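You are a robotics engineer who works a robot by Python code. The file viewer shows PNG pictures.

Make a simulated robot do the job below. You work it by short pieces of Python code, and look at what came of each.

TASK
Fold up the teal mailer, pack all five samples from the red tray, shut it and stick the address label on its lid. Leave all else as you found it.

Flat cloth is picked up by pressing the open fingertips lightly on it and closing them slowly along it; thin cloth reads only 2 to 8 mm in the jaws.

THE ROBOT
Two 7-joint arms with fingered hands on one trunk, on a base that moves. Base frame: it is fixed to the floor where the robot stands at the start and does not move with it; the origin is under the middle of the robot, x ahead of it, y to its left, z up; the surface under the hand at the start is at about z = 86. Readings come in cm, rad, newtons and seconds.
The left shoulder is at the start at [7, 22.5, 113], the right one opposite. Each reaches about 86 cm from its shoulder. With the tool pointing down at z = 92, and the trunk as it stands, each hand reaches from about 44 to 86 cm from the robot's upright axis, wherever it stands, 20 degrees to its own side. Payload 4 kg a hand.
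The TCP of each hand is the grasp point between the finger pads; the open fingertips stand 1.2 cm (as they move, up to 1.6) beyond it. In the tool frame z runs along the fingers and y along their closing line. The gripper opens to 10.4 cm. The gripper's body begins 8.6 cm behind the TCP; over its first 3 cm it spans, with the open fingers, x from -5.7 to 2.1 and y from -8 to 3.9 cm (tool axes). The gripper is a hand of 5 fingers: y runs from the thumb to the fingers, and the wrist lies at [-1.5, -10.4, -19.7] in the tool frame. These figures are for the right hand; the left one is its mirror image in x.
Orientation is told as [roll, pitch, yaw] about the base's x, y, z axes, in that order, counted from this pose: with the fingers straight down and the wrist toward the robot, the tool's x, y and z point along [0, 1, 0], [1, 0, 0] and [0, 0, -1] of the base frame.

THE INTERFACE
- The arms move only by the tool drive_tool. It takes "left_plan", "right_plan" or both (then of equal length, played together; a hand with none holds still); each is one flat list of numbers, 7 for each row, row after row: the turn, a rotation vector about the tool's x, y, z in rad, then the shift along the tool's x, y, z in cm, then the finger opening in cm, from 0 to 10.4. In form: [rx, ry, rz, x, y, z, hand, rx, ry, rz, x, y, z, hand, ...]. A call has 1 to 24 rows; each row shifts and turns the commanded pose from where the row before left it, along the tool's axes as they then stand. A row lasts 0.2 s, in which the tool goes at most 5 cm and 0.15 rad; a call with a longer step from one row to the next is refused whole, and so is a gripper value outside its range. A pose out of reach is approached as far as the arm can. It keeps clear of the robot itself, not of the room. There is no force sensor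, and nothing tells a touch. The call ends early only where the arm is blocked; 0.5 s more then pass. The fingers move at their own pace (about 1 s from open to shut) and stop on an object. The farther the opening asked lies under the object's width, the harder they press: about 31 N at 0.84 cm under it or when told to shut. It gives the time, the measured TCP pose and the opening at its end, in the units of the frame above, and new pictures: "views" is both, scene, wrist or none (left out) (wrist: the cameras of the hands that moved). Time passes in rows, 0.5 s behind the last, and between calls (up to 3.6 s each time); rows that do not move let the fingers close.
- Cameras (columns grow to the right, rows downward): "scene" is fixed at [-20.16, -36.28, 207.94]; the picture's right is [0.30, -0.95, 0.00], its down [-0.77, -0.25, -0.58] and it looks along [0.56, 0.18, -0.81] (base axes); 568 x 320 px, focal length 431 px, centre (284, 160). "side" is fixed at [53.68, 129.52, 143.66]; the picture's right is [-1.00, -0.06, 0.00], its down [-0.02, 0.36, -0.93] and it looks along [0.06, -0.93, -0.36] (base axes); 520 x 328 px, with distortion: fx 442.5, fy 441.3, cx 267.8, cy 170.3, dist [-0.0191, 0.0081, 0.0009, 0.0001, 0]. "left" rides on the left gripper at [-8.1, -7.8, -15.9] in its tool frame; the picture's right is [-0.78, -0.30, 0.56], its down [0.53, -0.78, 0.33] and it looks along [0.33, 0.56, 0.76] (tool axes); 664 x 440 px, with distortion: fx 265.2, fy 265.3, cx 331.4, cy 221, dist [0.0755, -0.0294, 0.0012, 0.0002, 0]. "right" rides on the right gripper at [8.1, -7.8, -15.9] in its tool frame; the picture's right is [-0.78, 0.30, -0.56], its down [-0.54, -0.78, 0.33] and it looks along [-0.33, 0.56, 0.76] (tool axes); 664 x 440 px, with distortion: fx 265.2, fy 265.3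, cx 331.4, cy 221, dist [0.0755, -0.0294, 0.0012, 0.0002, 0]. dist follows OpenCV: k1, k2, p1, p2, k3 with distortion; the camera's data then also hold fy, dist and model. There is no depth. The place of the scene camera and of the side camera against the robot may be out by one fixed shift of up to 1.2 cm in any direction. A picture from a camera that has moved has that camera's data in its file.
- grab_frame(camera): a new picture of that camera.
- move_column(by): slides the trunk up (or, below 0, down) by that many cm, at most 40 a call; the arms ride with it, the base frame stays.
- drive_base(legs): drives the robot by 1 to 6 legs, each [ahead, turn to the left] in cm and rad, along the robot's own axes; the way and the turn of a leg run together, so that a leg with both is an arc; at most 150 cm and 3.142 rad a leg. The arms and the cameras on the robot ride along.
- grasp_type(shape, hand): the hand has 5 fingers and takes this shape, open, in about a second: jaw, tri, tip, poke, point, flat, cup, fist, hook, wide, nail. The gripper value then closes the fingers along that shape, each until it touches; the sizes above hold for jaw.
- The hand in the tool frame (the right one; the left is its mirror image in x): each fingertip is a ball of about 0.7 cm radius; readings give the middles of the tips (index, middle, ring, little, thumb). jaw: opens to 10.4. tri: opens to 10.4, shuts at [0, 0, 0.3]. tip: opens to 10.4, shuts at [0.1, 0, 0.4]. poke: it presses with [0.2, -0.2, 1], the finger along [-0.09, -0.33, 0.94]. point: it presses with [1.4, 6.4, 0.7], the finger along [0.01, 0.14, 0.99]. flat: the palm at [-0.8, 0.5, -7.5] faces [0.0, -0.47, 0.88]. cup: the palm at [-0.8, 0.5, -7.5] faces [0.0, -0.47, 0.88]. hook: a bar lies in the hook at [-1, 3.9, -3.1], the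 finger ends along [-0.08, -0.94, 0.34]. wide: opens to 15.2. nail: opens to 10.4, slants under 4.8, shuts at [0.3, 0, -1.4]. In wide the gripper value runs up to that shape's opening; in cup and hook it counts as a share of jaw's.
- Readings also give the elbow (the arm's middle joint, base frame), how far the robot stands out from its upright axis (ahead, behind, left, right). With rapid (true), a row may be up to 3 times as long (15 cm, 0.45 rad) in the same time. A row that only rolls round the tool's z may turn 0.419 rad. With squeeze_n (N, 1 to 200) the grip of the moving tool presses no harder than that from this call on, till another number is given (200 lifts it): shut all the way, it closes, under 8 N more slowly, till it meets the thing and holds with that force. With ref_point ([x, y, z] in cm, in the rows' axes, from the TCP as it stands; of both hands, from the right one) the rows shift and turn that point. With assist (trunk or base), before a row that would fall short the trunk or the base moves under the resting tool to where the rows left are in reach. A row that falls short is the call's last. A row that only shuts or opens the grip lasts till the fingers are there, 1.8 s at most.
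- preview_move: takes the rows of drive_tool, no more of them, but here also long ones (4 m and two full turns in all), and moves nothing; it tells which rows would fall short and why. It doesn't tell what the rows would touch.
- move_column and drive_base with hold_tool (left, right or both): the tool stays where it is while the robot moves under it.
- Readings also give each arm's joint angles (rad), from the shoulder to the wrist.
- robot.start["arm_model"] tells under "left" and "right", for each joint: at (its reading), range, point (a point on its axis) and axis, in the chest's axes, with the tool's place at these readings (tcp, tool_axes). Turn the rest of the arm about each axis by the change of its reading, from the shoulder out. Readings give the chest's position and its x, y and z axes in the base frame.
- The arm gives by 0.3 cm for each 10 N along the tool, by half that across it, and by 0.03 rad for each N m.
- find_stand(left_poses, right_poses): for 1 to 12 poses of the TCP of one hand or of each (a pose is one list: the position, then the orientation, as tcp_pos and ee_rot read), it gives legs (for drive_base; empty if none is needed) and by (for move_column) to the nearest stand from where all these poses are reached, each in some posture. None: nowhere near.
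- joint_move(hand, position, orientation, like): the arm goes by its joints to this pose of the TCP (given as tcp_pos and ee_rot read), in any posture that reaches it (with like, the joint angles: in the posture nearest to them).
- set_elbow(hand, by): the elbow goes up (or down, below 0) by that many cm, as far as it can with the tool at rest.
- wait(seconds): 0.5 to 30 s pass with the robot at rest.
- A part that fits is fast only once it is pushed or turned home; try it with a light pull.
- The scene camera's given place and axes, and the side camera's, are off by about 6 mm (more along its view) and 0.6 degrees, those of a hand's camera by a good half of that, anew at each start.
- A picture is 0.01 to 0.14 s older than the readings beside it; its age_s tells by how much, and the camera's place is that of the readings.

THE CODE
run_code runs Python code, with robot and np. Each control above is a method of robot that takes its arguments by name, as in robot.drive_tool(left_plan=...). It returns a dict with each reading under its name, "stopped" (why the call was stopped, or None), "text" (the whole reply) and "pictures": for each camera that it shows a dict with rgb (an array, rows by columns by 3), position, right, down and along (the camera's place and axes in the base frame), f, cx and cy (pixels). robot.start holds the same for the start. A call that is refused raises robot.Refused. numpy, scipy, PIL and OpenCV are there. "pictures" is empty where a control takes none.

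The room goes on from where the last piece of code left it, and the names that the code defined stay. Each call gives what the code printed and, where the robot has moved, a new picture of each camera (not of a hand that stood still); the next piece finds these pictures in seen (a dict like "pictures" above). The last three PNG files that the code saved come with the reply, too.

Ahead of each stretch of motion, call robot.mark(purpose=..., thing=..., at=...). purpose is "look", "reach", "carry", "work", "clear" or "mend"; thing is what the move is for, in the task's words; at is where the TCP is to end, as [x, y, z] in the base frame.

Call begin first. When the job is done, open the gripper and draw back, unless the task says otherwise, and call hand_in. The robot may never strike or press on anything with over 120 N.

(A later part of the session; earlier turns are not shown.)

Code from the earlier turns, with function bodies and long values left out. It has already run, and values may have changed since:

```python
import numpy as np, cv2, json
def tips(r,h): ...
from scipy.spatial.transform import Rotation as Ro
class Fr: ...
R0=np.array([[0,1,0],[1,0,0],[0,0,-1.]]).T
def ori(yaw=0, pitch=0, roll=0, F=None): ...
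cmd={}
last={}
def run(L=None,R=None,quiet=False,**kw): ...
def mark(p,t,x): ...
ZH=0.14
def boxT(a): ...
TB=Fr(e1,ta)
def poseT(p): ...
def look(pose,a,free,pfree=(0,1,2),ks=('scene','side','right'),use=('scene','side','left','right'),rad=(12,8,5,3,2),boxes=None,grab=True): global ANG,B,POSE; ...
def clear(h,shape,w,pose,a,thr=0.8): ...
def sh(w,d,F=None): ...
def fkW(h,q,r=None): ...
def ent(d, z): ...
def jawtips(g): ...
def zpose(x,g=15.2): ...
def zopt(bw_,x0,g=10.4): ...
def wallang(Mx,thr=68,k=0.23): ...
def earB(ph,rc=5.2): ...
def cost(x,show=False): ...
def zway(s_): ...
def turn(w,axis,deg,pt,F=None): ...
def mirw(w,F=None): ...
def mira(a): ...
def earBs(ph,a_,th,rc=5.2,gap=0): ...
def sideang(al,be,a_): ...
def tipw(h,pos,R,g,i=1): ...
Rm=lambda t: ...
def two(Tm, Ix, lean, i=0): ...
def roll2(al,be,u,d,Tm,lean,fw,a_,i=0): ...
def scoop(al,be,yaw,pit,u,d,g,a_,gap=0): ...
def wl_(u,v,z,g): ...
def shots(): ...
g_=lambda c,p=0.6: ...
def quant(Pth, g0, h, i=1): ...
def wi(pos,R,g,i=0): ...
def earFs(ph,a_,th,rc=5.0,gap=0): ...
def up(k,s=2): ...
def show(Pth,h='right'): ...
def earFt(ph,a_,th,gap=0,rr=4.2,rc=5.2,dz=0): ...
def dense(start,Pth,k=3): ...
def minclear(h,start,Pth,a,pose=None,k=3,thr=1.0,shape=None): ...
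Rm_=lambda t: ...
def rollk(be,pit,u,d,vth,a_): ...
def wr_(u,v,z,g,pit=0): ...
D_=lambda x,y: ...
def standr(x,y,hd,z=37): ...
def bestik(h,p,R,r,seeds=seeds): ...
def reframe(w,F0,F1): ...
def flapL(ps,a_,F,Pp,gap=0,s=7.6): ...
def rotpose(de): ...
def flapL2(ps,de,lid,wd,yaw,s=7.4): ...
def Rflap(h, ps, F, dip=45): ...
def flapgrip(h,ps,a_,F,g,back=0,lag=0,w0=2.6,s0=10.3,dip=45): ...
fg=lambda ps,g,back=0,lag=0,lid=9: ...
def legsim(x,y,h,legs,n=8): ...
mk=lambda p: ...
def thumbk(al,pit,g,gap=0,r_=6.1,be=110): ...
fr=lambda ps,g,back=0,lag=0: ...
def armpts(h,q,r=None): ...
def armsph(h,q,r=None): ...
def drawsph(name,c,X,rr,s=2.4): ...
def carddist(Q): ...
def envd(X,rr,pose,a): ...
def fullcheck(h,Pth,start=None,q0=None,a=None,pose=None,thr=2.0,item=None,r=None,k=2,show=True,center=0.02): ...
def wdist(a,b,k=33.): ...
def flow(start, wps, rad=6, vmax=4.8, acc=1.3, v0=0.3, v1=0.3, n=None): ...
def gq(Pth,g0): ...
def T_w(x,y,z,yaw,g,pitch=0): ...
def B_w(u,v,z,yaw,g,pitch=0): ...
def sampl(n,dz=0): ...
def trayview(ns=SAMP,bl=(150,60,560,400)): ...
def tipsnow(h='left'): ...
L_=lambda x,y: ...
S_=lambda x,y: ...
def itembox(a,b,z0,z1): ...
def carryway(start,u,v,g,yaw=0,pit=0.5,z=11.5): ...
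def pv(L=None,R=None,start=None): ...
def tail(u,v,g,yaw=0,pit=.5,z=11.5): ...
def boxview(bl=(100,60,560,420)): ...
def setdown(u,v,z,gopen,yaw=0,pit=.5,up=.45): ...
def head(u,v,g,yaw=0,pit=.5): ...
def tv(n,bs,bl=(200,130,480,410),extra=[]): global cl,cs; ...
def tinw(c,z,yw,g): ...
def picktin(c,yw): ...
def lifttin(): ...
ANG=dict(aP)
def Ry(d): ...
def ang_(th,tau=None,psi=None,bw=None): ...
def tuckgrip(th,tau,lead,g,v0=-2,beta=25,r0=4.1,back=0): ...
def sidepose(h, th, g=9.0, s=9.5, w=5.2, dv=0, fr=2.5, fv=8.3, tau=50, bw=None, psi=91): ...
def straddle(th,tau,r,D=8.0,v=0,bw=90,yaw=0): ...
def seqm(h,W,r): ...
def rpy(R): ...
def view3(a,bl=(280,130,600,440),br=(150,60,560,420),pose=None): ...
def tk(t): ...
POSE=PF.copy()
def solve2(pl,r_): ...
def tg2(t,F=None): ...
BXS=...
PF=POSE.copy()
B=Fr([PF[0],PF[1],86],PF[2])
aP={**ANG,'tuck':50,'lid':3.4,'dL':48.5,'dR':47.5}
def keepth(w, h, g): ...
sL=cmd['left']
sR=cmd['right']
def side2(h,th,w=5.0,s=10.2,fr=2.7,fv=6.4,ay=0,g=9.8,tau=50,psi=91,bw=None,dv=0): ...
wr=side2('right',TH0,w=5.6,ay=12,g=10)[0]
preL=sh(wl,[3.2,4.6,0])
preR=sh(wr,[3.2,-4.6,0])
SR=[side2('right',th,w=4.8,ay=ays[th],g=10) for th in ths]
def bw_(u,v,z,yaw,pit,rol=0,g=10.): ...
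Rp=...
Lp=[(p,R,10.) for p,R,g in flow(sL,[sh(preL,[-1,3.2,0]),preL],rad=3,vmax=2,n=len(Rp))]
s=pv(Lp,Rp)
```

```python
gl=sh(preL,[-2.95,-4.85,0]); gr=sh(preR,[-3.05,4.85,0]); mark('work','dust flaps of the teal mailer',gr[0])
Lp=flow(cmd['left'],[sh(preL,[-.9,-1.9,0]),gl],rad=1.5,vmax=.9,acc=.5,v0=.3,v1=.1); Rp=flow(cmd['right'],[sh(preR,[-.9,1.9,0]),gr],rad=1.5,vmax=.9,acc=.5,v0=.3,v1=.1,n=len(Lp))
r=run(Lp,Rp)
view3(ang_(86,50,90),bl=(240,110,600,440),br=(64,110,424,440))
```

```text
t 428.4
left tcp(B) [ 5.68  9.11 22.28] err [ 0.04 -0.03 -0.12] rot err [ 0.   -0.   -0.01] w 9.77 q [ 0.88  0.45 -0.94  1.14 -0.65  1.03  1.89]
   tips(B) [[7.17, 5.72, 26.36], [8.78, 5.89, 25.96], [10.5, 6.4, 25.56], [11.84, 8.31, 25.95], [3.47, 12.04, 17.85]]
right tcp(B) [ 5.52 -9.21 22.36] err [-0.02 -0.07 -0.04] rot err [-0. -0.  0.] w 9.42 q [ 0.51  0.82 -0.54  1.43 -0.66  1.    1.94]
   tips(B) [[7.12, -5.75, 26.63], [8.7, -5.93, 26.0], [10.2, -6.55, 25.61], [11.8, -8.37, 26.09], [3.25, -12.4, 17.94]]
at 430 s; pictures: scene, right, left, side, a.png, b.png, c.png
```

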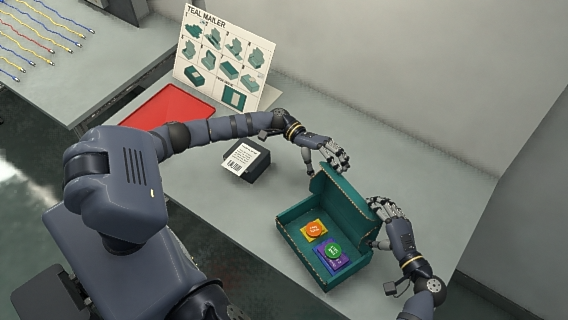

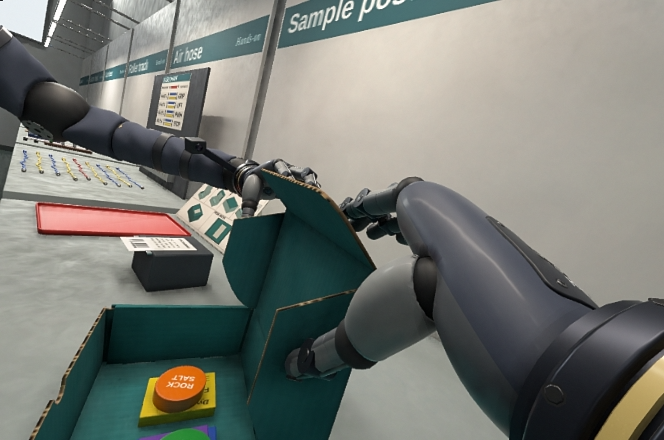

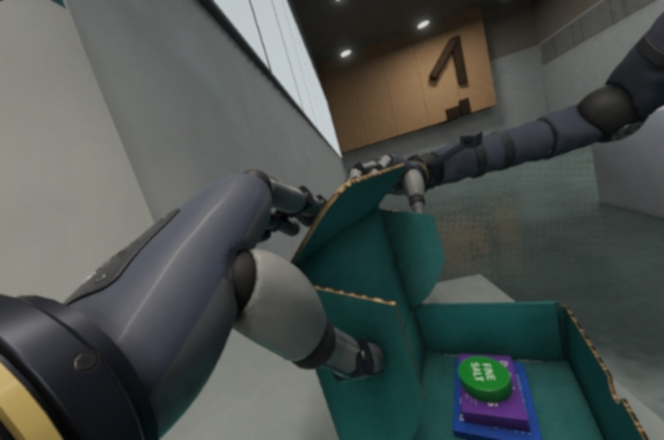

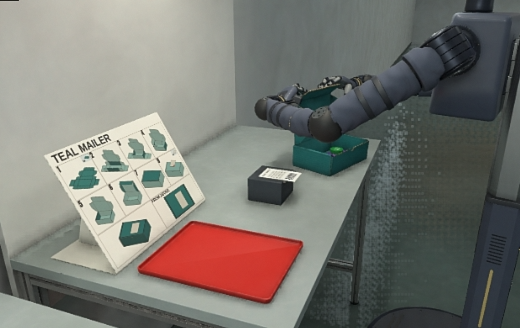

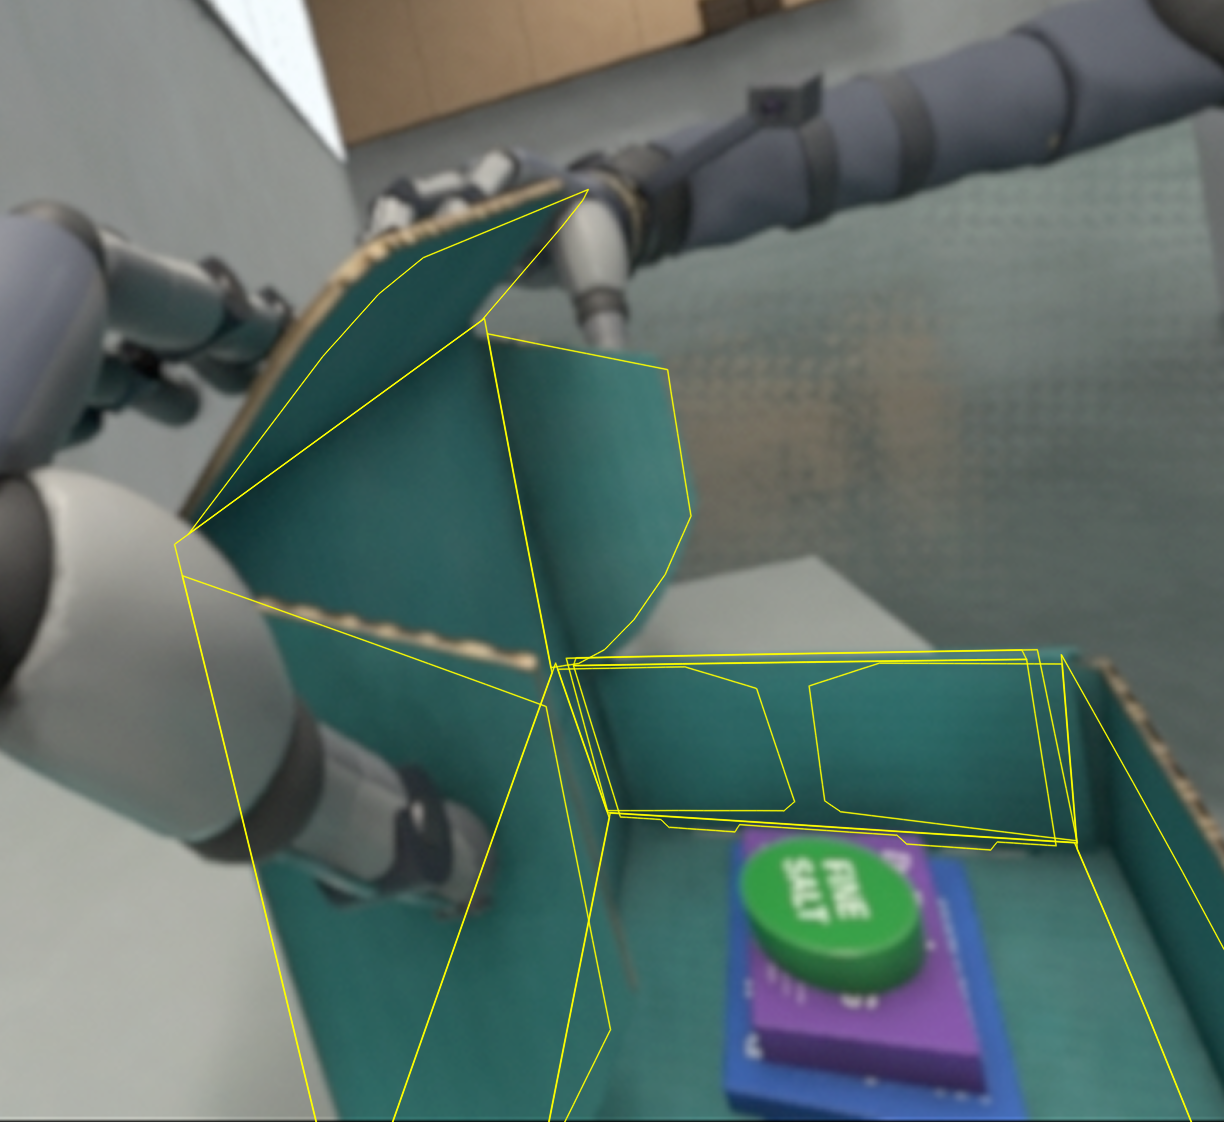

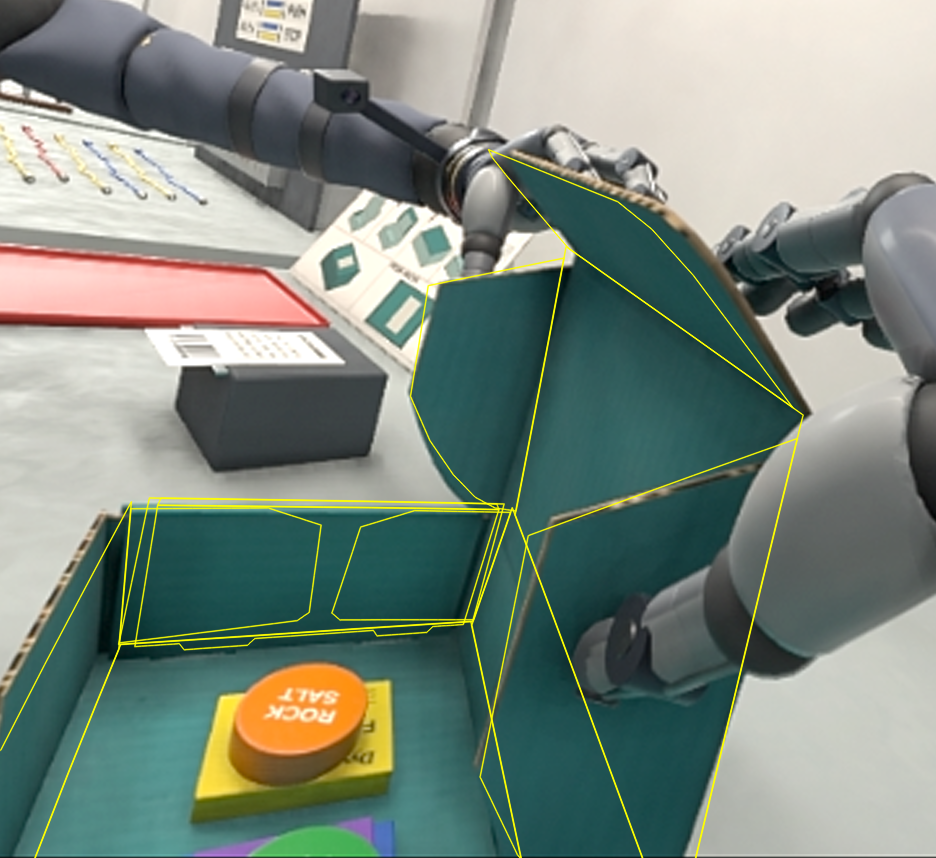

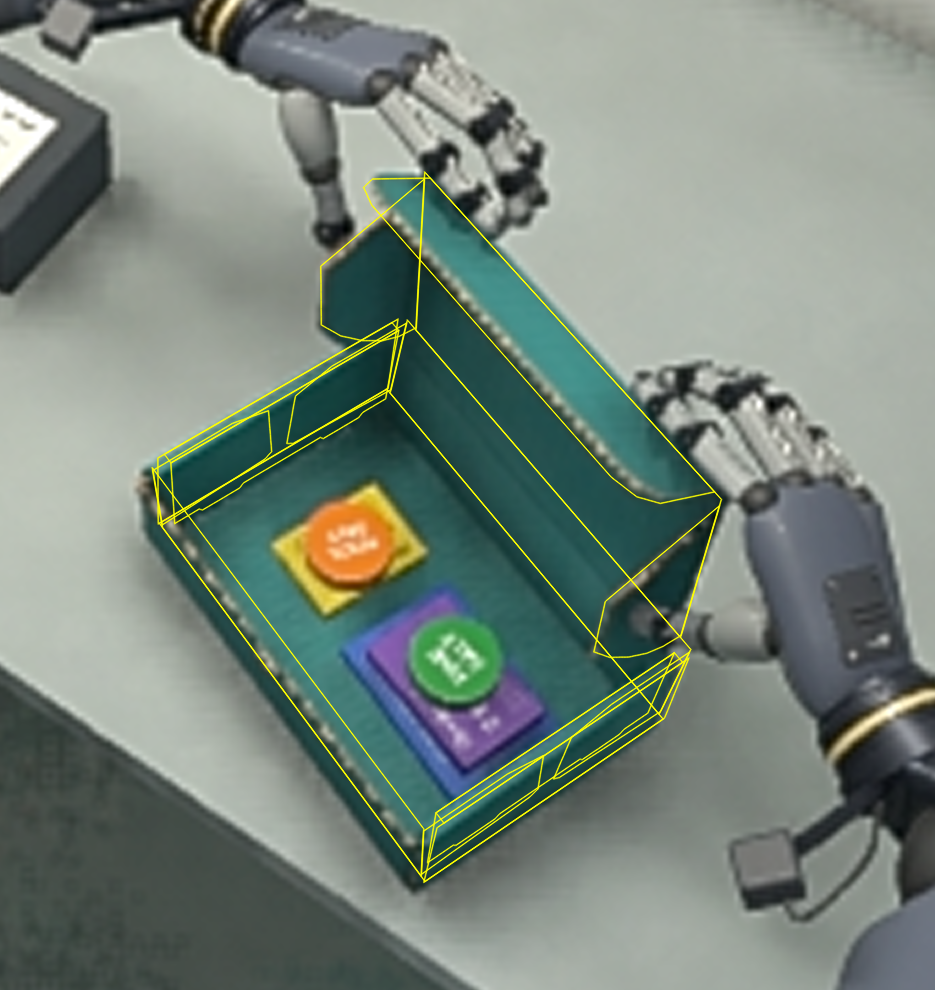

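```python
BXS.update({'left':((240,110,600,440),3.2),'right':((64,110,424,440),3.2)})
BO=B; p1=PF.copy(); p1[:2]=B.w([-.8,0,0])[:2]
look(p1,ang_(89,49,92),['lid','tuck','dL','dR'],ks=('left','right','scene'),rad=(6,4,3,2,2),boxes=BXS,grab=False); print(BO.l(B.o),np.degrees(B.a-BO.a))
def rel(h,pan,off):
    M=poseT(POSE)@boxT(ANG)[pan]; return ((tips(last['r'],h)-M[:3,3])@M[:3,:3]-off).round(2)
print('thumbL',rel('left','dL',[15.7,11.48,ZH])[4],'thumbR',rel('right','dR',[15.7,-11.48,ZH])[4]); print(rel('left','tuck',[31.7,0,ZH])[:3],rel('right','tuck',[31.7,0,ZH])[:3])
```

```text
pose [ 39.76 -30.7   -0.66   0.     0.     0.  ] yaw -38.0 TB [ 14.48 -19.02   0.  ] {'lid': '4.4+-0.3', 'tuck': '54.0+-0.6', 'dL': '96.1+-2.3', 'dR': '100.1+-5.0'} n [170, 153, 65, 63] med 0.39
[-0.84 -0.23  0.  ] 0.10970947857413837
thumbL [10.21  4.17 -1.23] thumbR [10.3  -4.35 -1.48]
[[ 2.01  5.94 -1.87]
 [ 0.46  6.1  -2.48]
 [-1.17  6.61 -3.15]] [[ 2.23 -5.54 -2.05]
 [ 0.58 -5.72 -2.45]
 [-0.87 -6.34 -3.01]]
at 430 s; pictures: a.png, b.png, c.png
```

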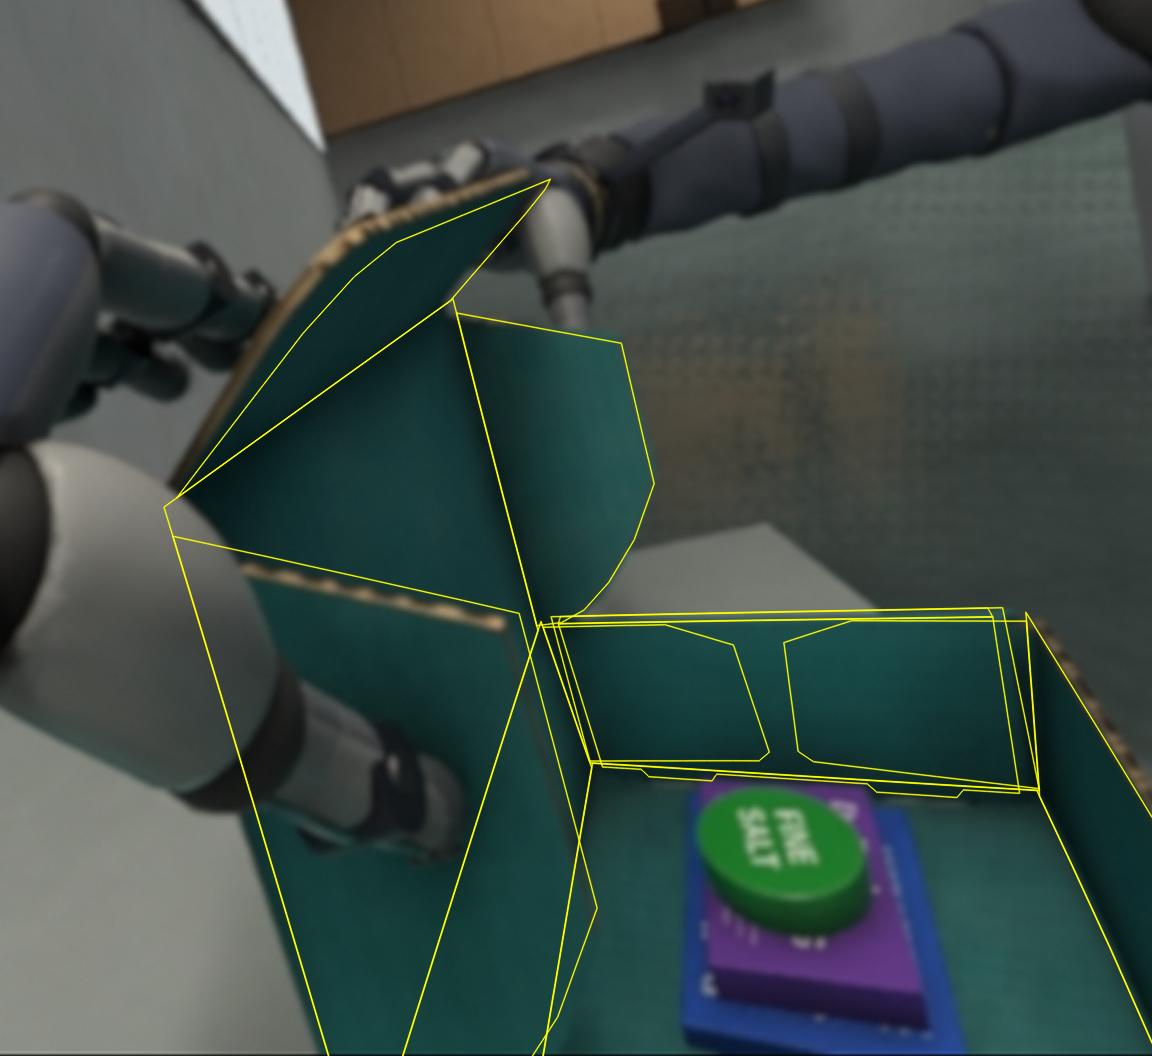

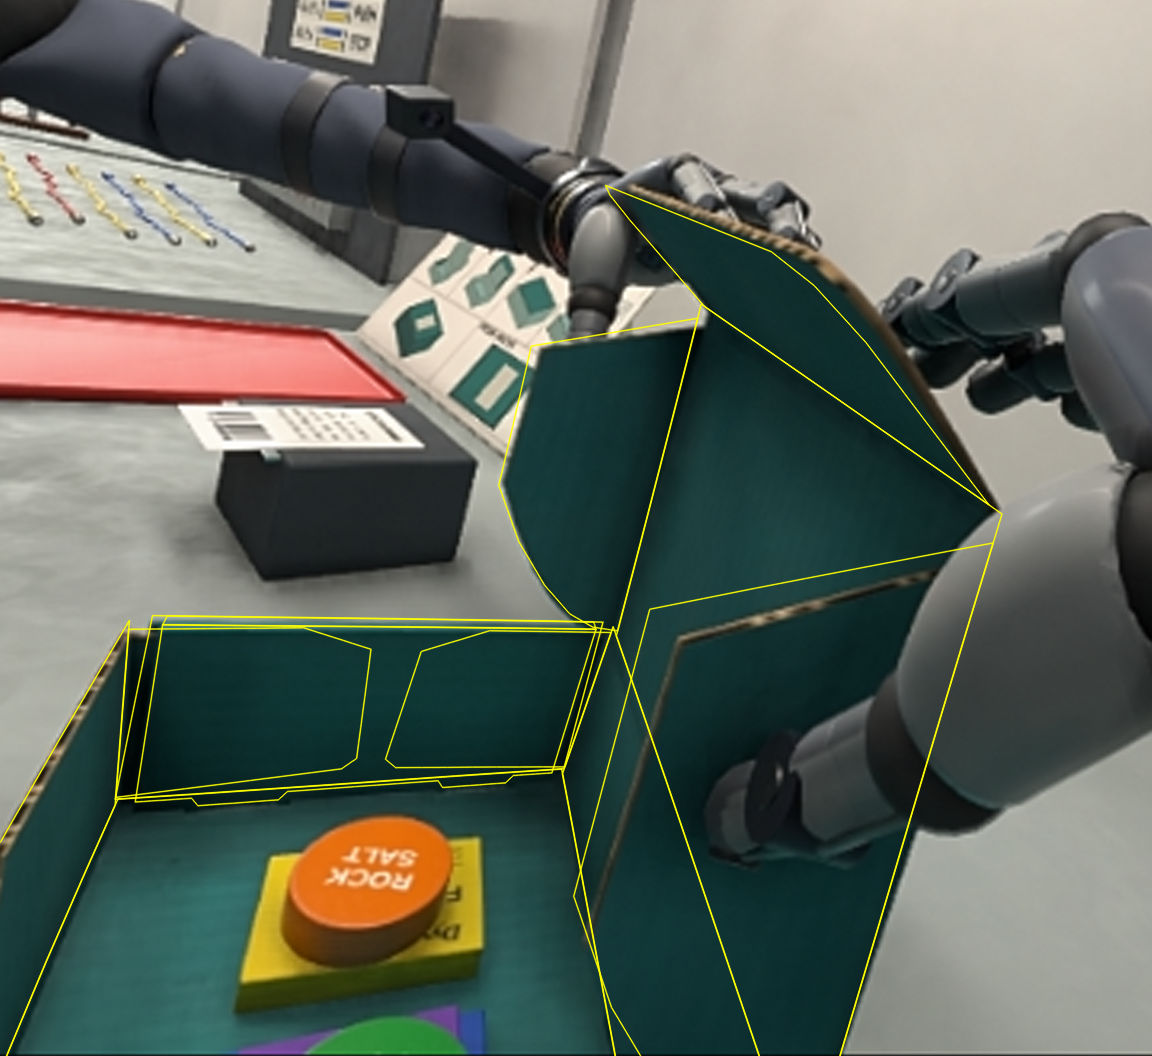

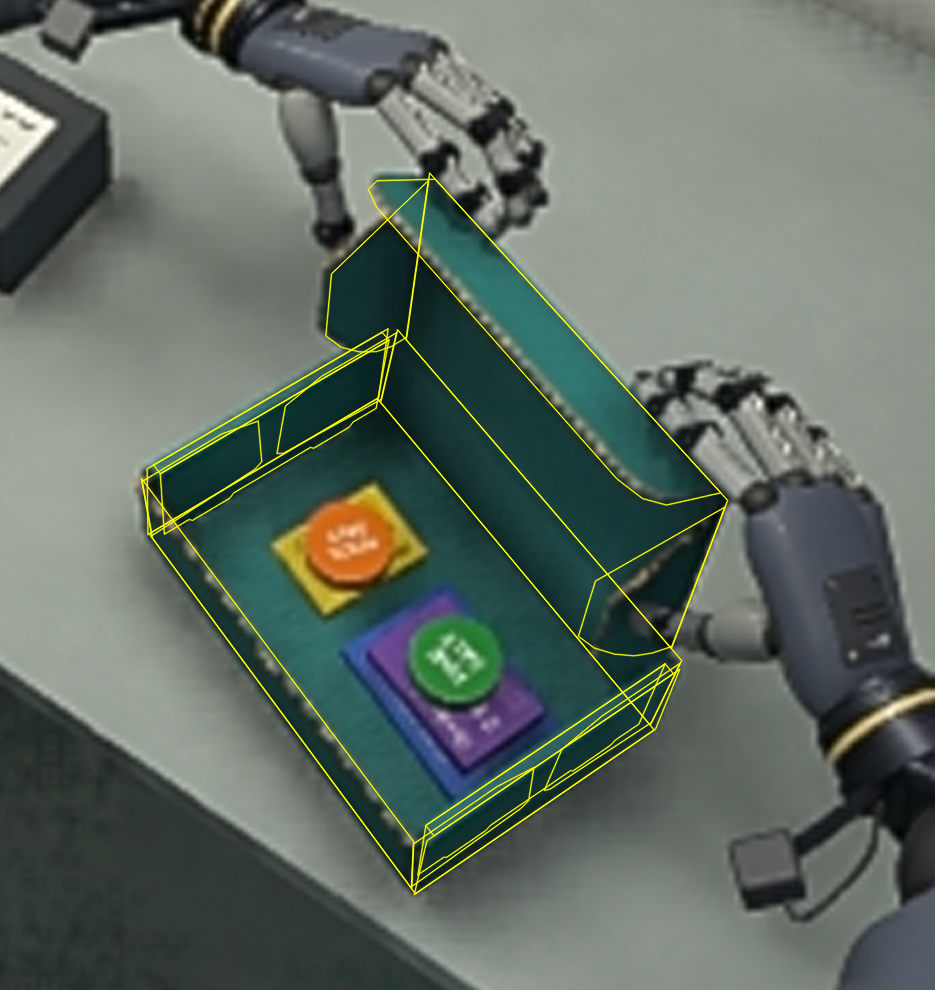

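```python
PF=PF.copy(); PF[:2]=BO.w([-.84,-.08,0])[:2]; POSE=PF.copy(); B=Fr([PF[0],PF[1],86],PF[2])
L0=cmd['left']; R0h=cmd['right']; HG=[8.55,0,7.55]
def swing(h,phi,extra=(0,0,0)):
    sg=1 if h=='left' else -1; w=L0 if h=='left' else R0h; k=min(1,phi/5+1e-9)
    w=sh(w,np.array([-.45,-sg*(.2 if h=='left' else .35),-.85])*k+np.array(extra)*[1,sg,1])
    w=(w[0],w[1]@Ro.from_rotvec([0,-sg*np.radians(17*phi/48),0]).as_matrix(),w[2])
    return turn(w,[0,1,0],-phi,HG)
ph=[.8,2,4,7,10,13,16,18,19]
Lp=[swing('left',p) for p in ph]; Rp=[swing('right',p) for p in ph]
print([B.l(w[0]+w[1]@jawtips(10)[4]).round(1).tolist() for w in (Rp[0],Rp[2],Rp[-1],swing('right',47))])
for h in ('left','right'):
    P2=[swing(h,p) for p in (19,30,40,47)]; fullcheck(h,P2[1:],start=P2[0],a=[ang_(89.5-p,53,93) for p in (30,40,47)],k=1,thr=3)
s=pv(Lp+[swing('left',p) for p in (25,32,40,47)],Rp+[swing('right',p) for p in (25,32,40,47)]); print(s); assert s=='OK'
mark('work','lid of the teal mailer',swing('right',47)[0])
r=run(Lp,Rp)
view3(ang_(71,54,93),bl=(240,110,600,440),br=(64,110,424,440))
```

```text
[[3.9, -11.9, 17.7], [3.1, -11.7, 16.9], [0.8, -11.6, 15.0], [-1.8, -11.6, 10.5]]
left rows 3 ikerr 0.00 margin (np.float64(0.81), 2.0) maxdq/row 0.20 q [ 0.76  0.57 -1.1   1.29 -0.49  1.2   1.02] elbow [ 3. 32. 26.] {'lid': (0.8, 'mid', 0.0), 'tuck': (0.5, 'idx', 1.0), 'dL': (-0.2, 'th', 0.0), 'sL': (2.1, 'th', 2.0), 'bL': (2.0, 'th', 2.0), 'iL': (2.0, 'th', 2.0)}
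right rows 3 ikerr 0.00 margin (np.float64(0.84), 2.0) maxdq/row 0.21 q [ 0.37  0.92 -0.71  1.52 -0.45  1.17  0.98] elbow [-27. -50.  27.] {'lid': (0.8, 'mid', 2.0), 'tuck': (0.4, 'idx', 0.0), 'dR': (-0.5, 'th', 0.0), 'sR': (2.1, 'th', 2.0), 'bR': (1.9, 'th', 2.0), 'iR': (1.9, 'th', 2.0)}
OK
t 434.2
left tcp(B) [ 1.45  9.11 20.02] err [-0.17  0.09  0.06] rot err [0.01 0.   0.01] w 9.13 q [ 0.74  0.5  -0.88  1.27 -0.65  1.1   1.59]
   tips(B) [[1.6, 5.72, 24.57], [3.2, 5.77, 24.41], [5.0, 6.12, 24.47], [6.35, 7.93, 25.18], [0.75, 11.84, 15.43]]
right tcp(B) [ 1.53 -8.84 20.01] err [ 0.01 -0.13  0.08] rot err [-0.  0. -0.] w 9.42 q [ 0.35  0.8  -0.45  1.51 -0.63  1.09  1.6 ]
   tips(B) [[1.64, -5.44, 24.62], [3.34, -5.45, 24.41], [4.94, -5.92, 24.41], [6.53, -7.62, 25.26], [0.7, -11.66, 15.35]]
at 436 s; pictures: scene, right, left, side, a.png, b.png, c.png
```

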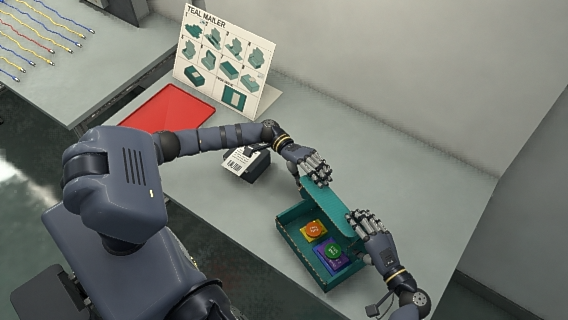

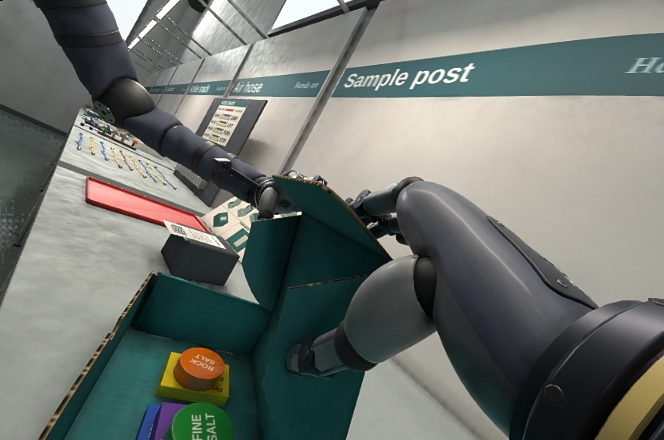

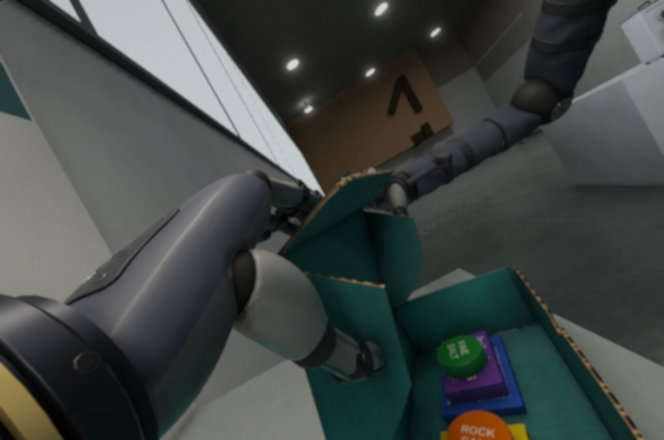

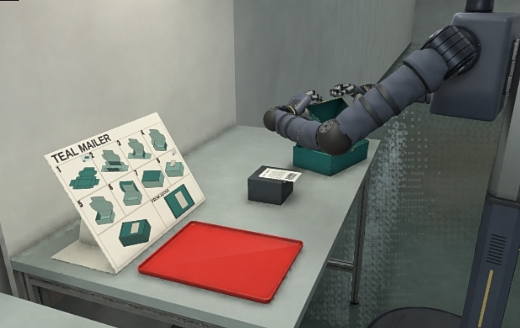

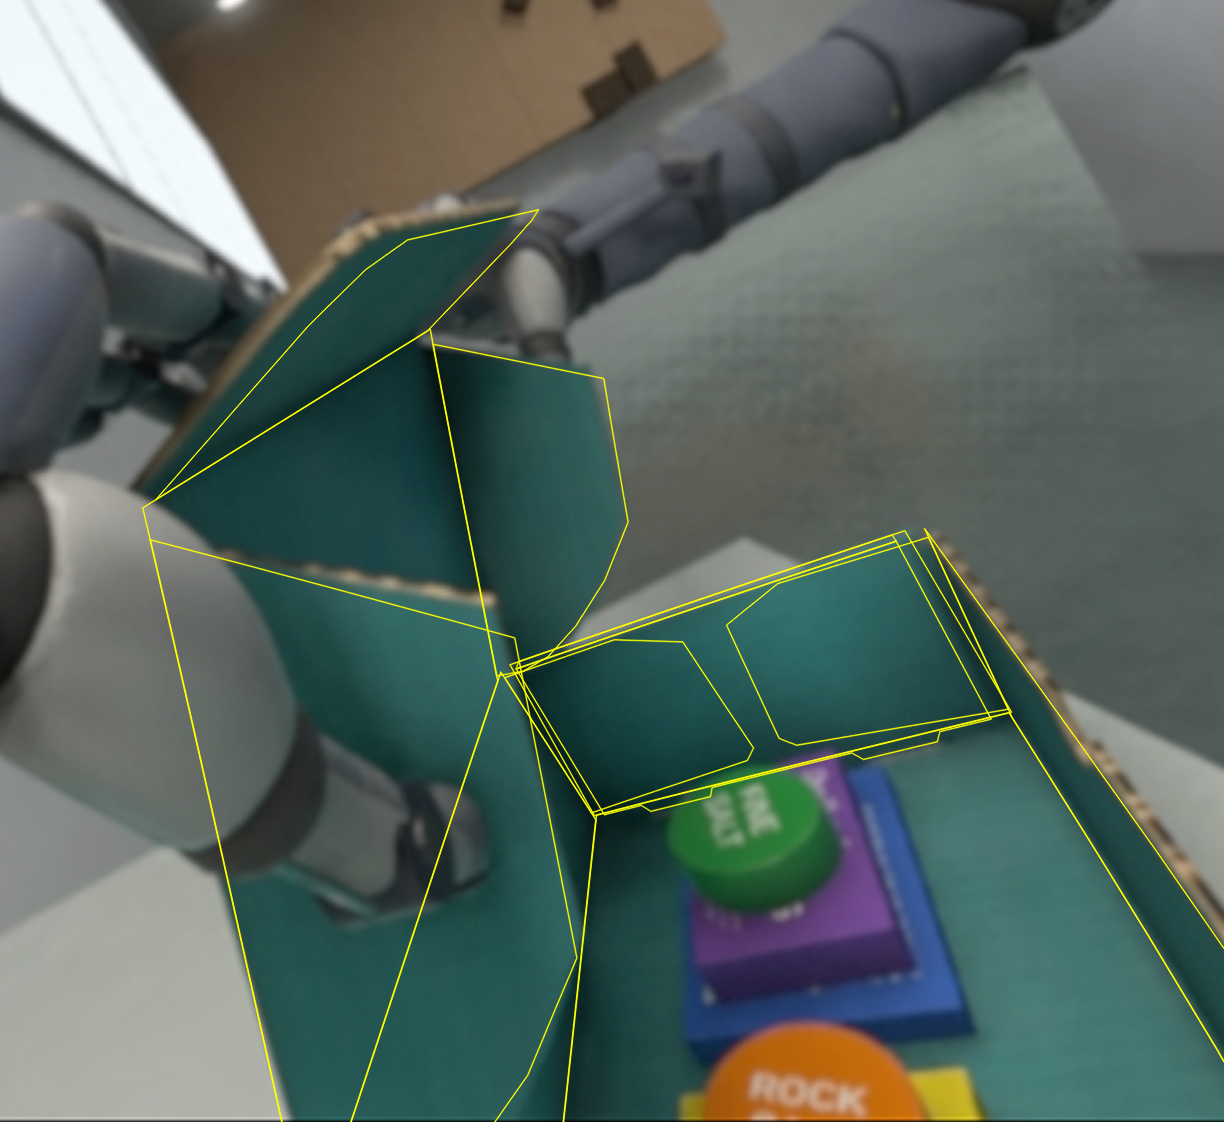

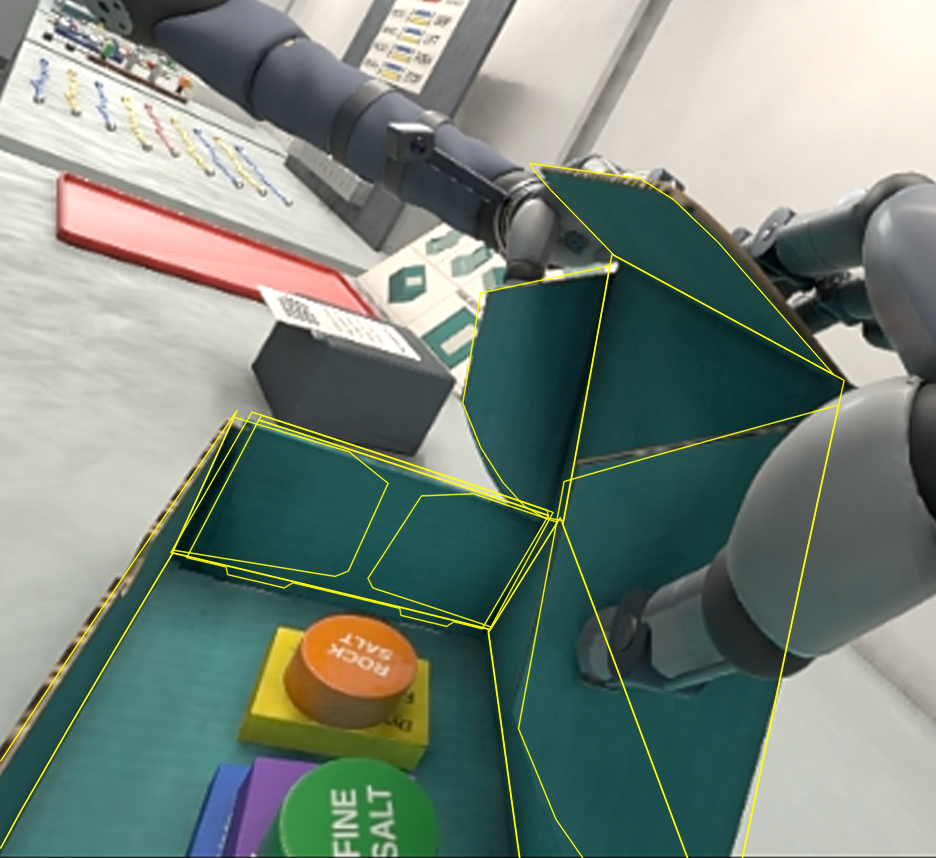

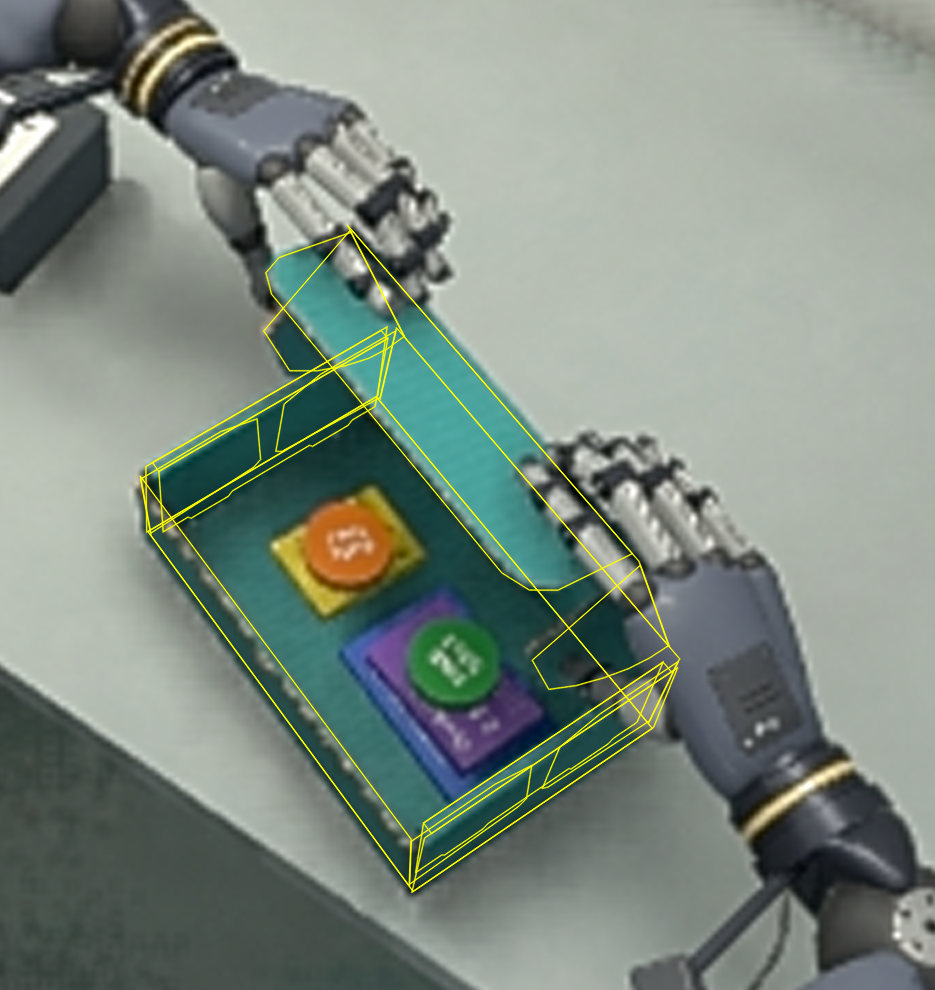

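```python
ph=[20.5,23.5,27.5,32,36.5,41,44.5,46.5,47]
Lp=[swing('left',p) for p in ph]; Rp=[swing('right',p) for p in ph]
r=run(Lp,Rp); print(TB.l(np.array(r['right_elbow'])),TB.l(np.array(r['left_elbow'])))
view3(ang_(44,52,96),bl=(240,110,600,440),br=(64,110,424,440))
```

```text
t 439.9
left tcp(B) [-3.46  9.21 15.38] err [-0.05  0.19  0.13] rot err [ 0. -0.  0.] w 8.87 q [ 0.64  0.5  -0.85  1.28 -0.72  1.28  1.15]
   tips(B) [[-5.25, 6.09, 18.8], [-4.04, 5.73, 19.97], [-2.37, 5.81, 20.72], [-1.15, 7.4, 21.97], [-2.09, 11.96, 10.93]]
right tcp(B) [-3.5  -8.71 15.19] err [-0.03  0.    0.01] rot err [-0. -0.  0.] w 8.97 q [ 0.23  0.76 -0.41  1.52 -0.7   1.27  1.15]
   tips(B) [[-5.41, -5.75, 18.62], [-4.05, -5.18, 19.81], [-2.52, -5.4, 20.45], [-1.16, -6.86, 21.91], [-1.99, -11.5, 10.75]]
[-28.39 -46.79  22.38] [ 0.95 30.58 22.41]
at 441 s; pictures: scene, right, left, side, a.png, b.png, c.png
```

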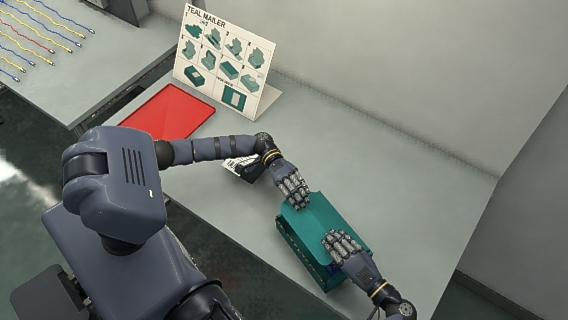

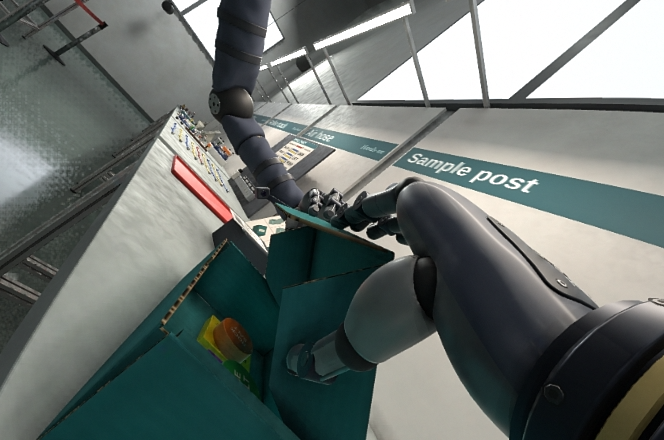

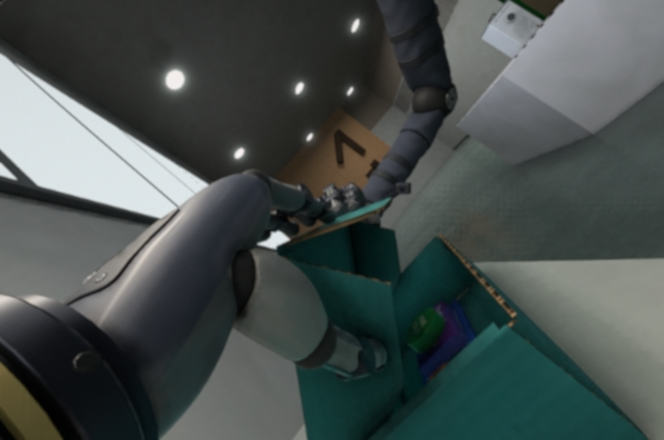

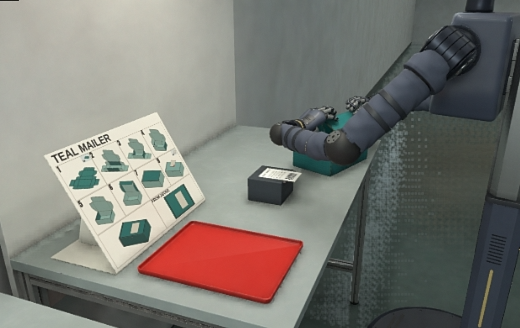

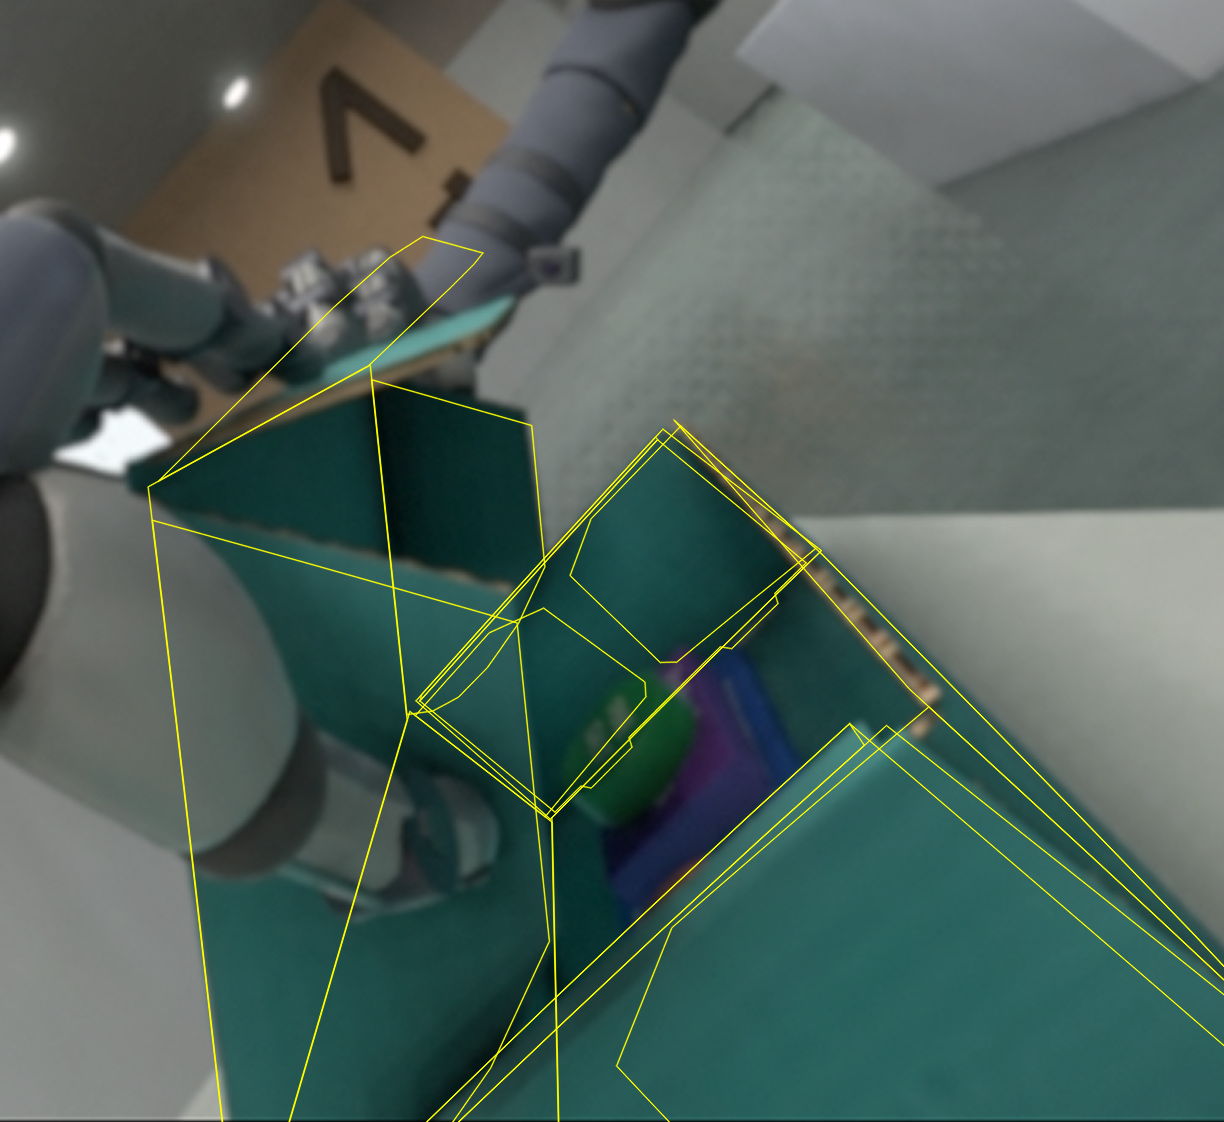

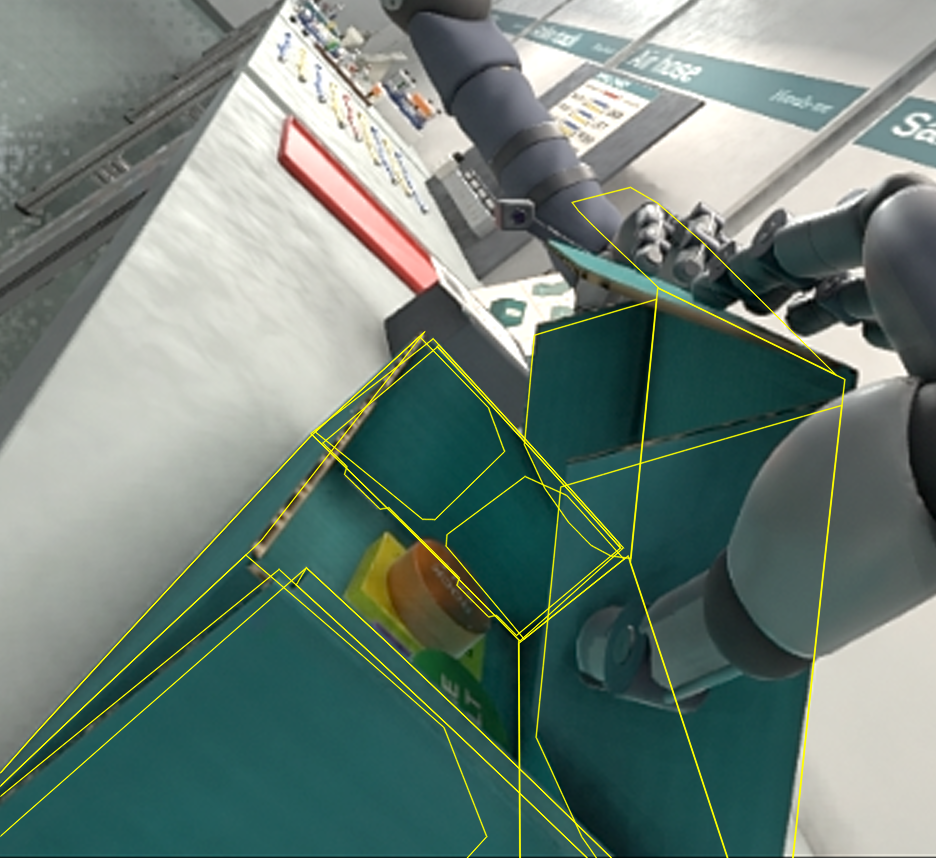

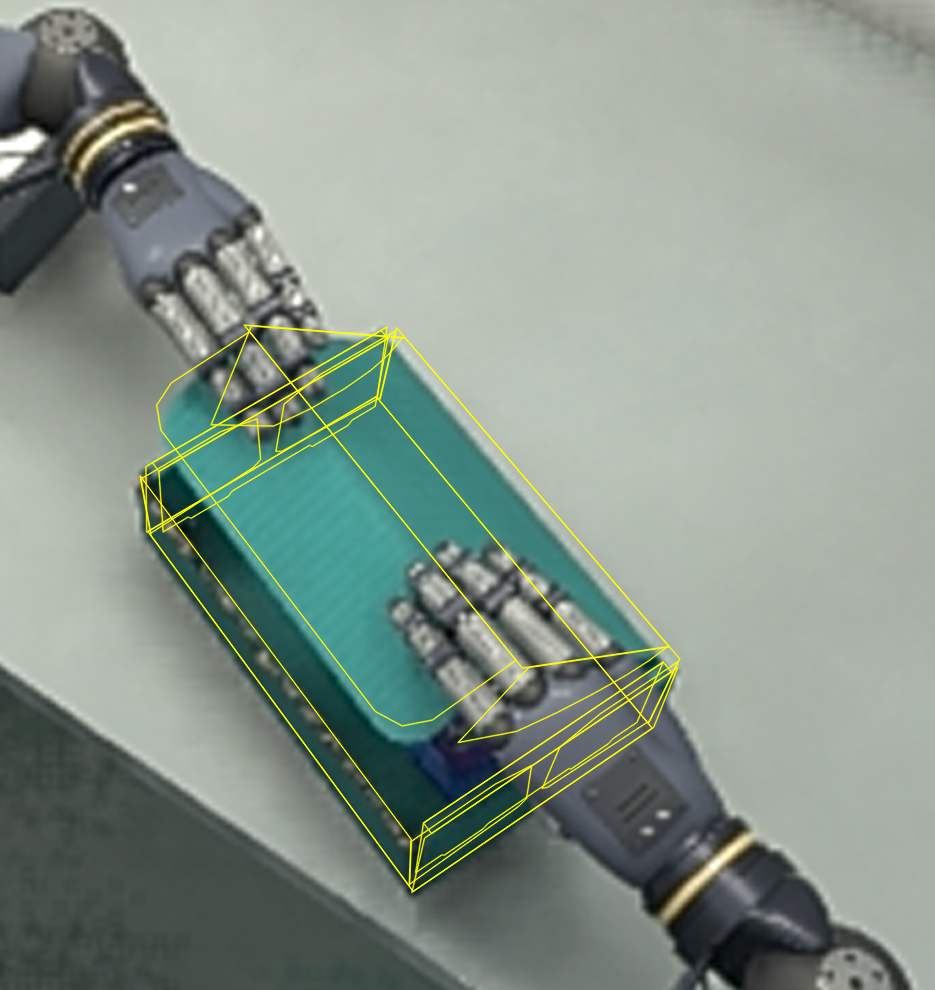

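```python
print(r['left_fingertips'],r['right_fingertips'],sep='\n')
look(PF,{**ang_(46,70,96,bw=90.5)},['lid','tuck','bw'],ks=('left','right','scene'),rad=(6,4,3,2,2),boxes=BXS,grab=False); print(Fr([PF[0],PF[1],86],PF[2]).l(B.o),np.degrees(B.a-PF[2]),'theta',180-ANG['bw']-ANG['lid'])
print(rel('left','tuck',[31.7,0,ZH])[:3],rel('right','tuck',[31.7,0,ZH])[:3])
```

```text
[[-0.47, 4.91, 0.55], [1.06, 5.68, 0.36], [2.87, 5.75, 0.07], [4.3, 5.51, -1.8], [-0.22, -5.4, 0.26]]
[[0.58, 4.86, 0.43], [-1.11, 5.72, 0.42], [-2.74, 5.66, 0.05], [-4.37, 5.63, -1.81], [0.09, -5.45, 0.21]]
pose [ 39.72 -30.68  -0.66   0.     0.     0.  ] yaw -37.7 TB [ 14.43 -19.01   0.  ] {'lid': '39.1+-0.7', 'tuck': '79.5+-1.1', 'bw': '93.5+-0.4'} n [118, 69, 89, 89] med 0.33
[-0.05 -0.16  0.  ] 0.43885728766572757 theta 47.34653495857626
[[ 2.04  6.29 -0.52]
 [ 0.39  5.91 -0.87]
 [-1.43  5.98 -0.62]] [[ 2.35 -5.56 -0.5 ]
 [ 0.56 -4.99 -0.78]
 [-1.07 -5.23 -0.51]]
at 441 s; pictures: a.png, b.png, c.png
```

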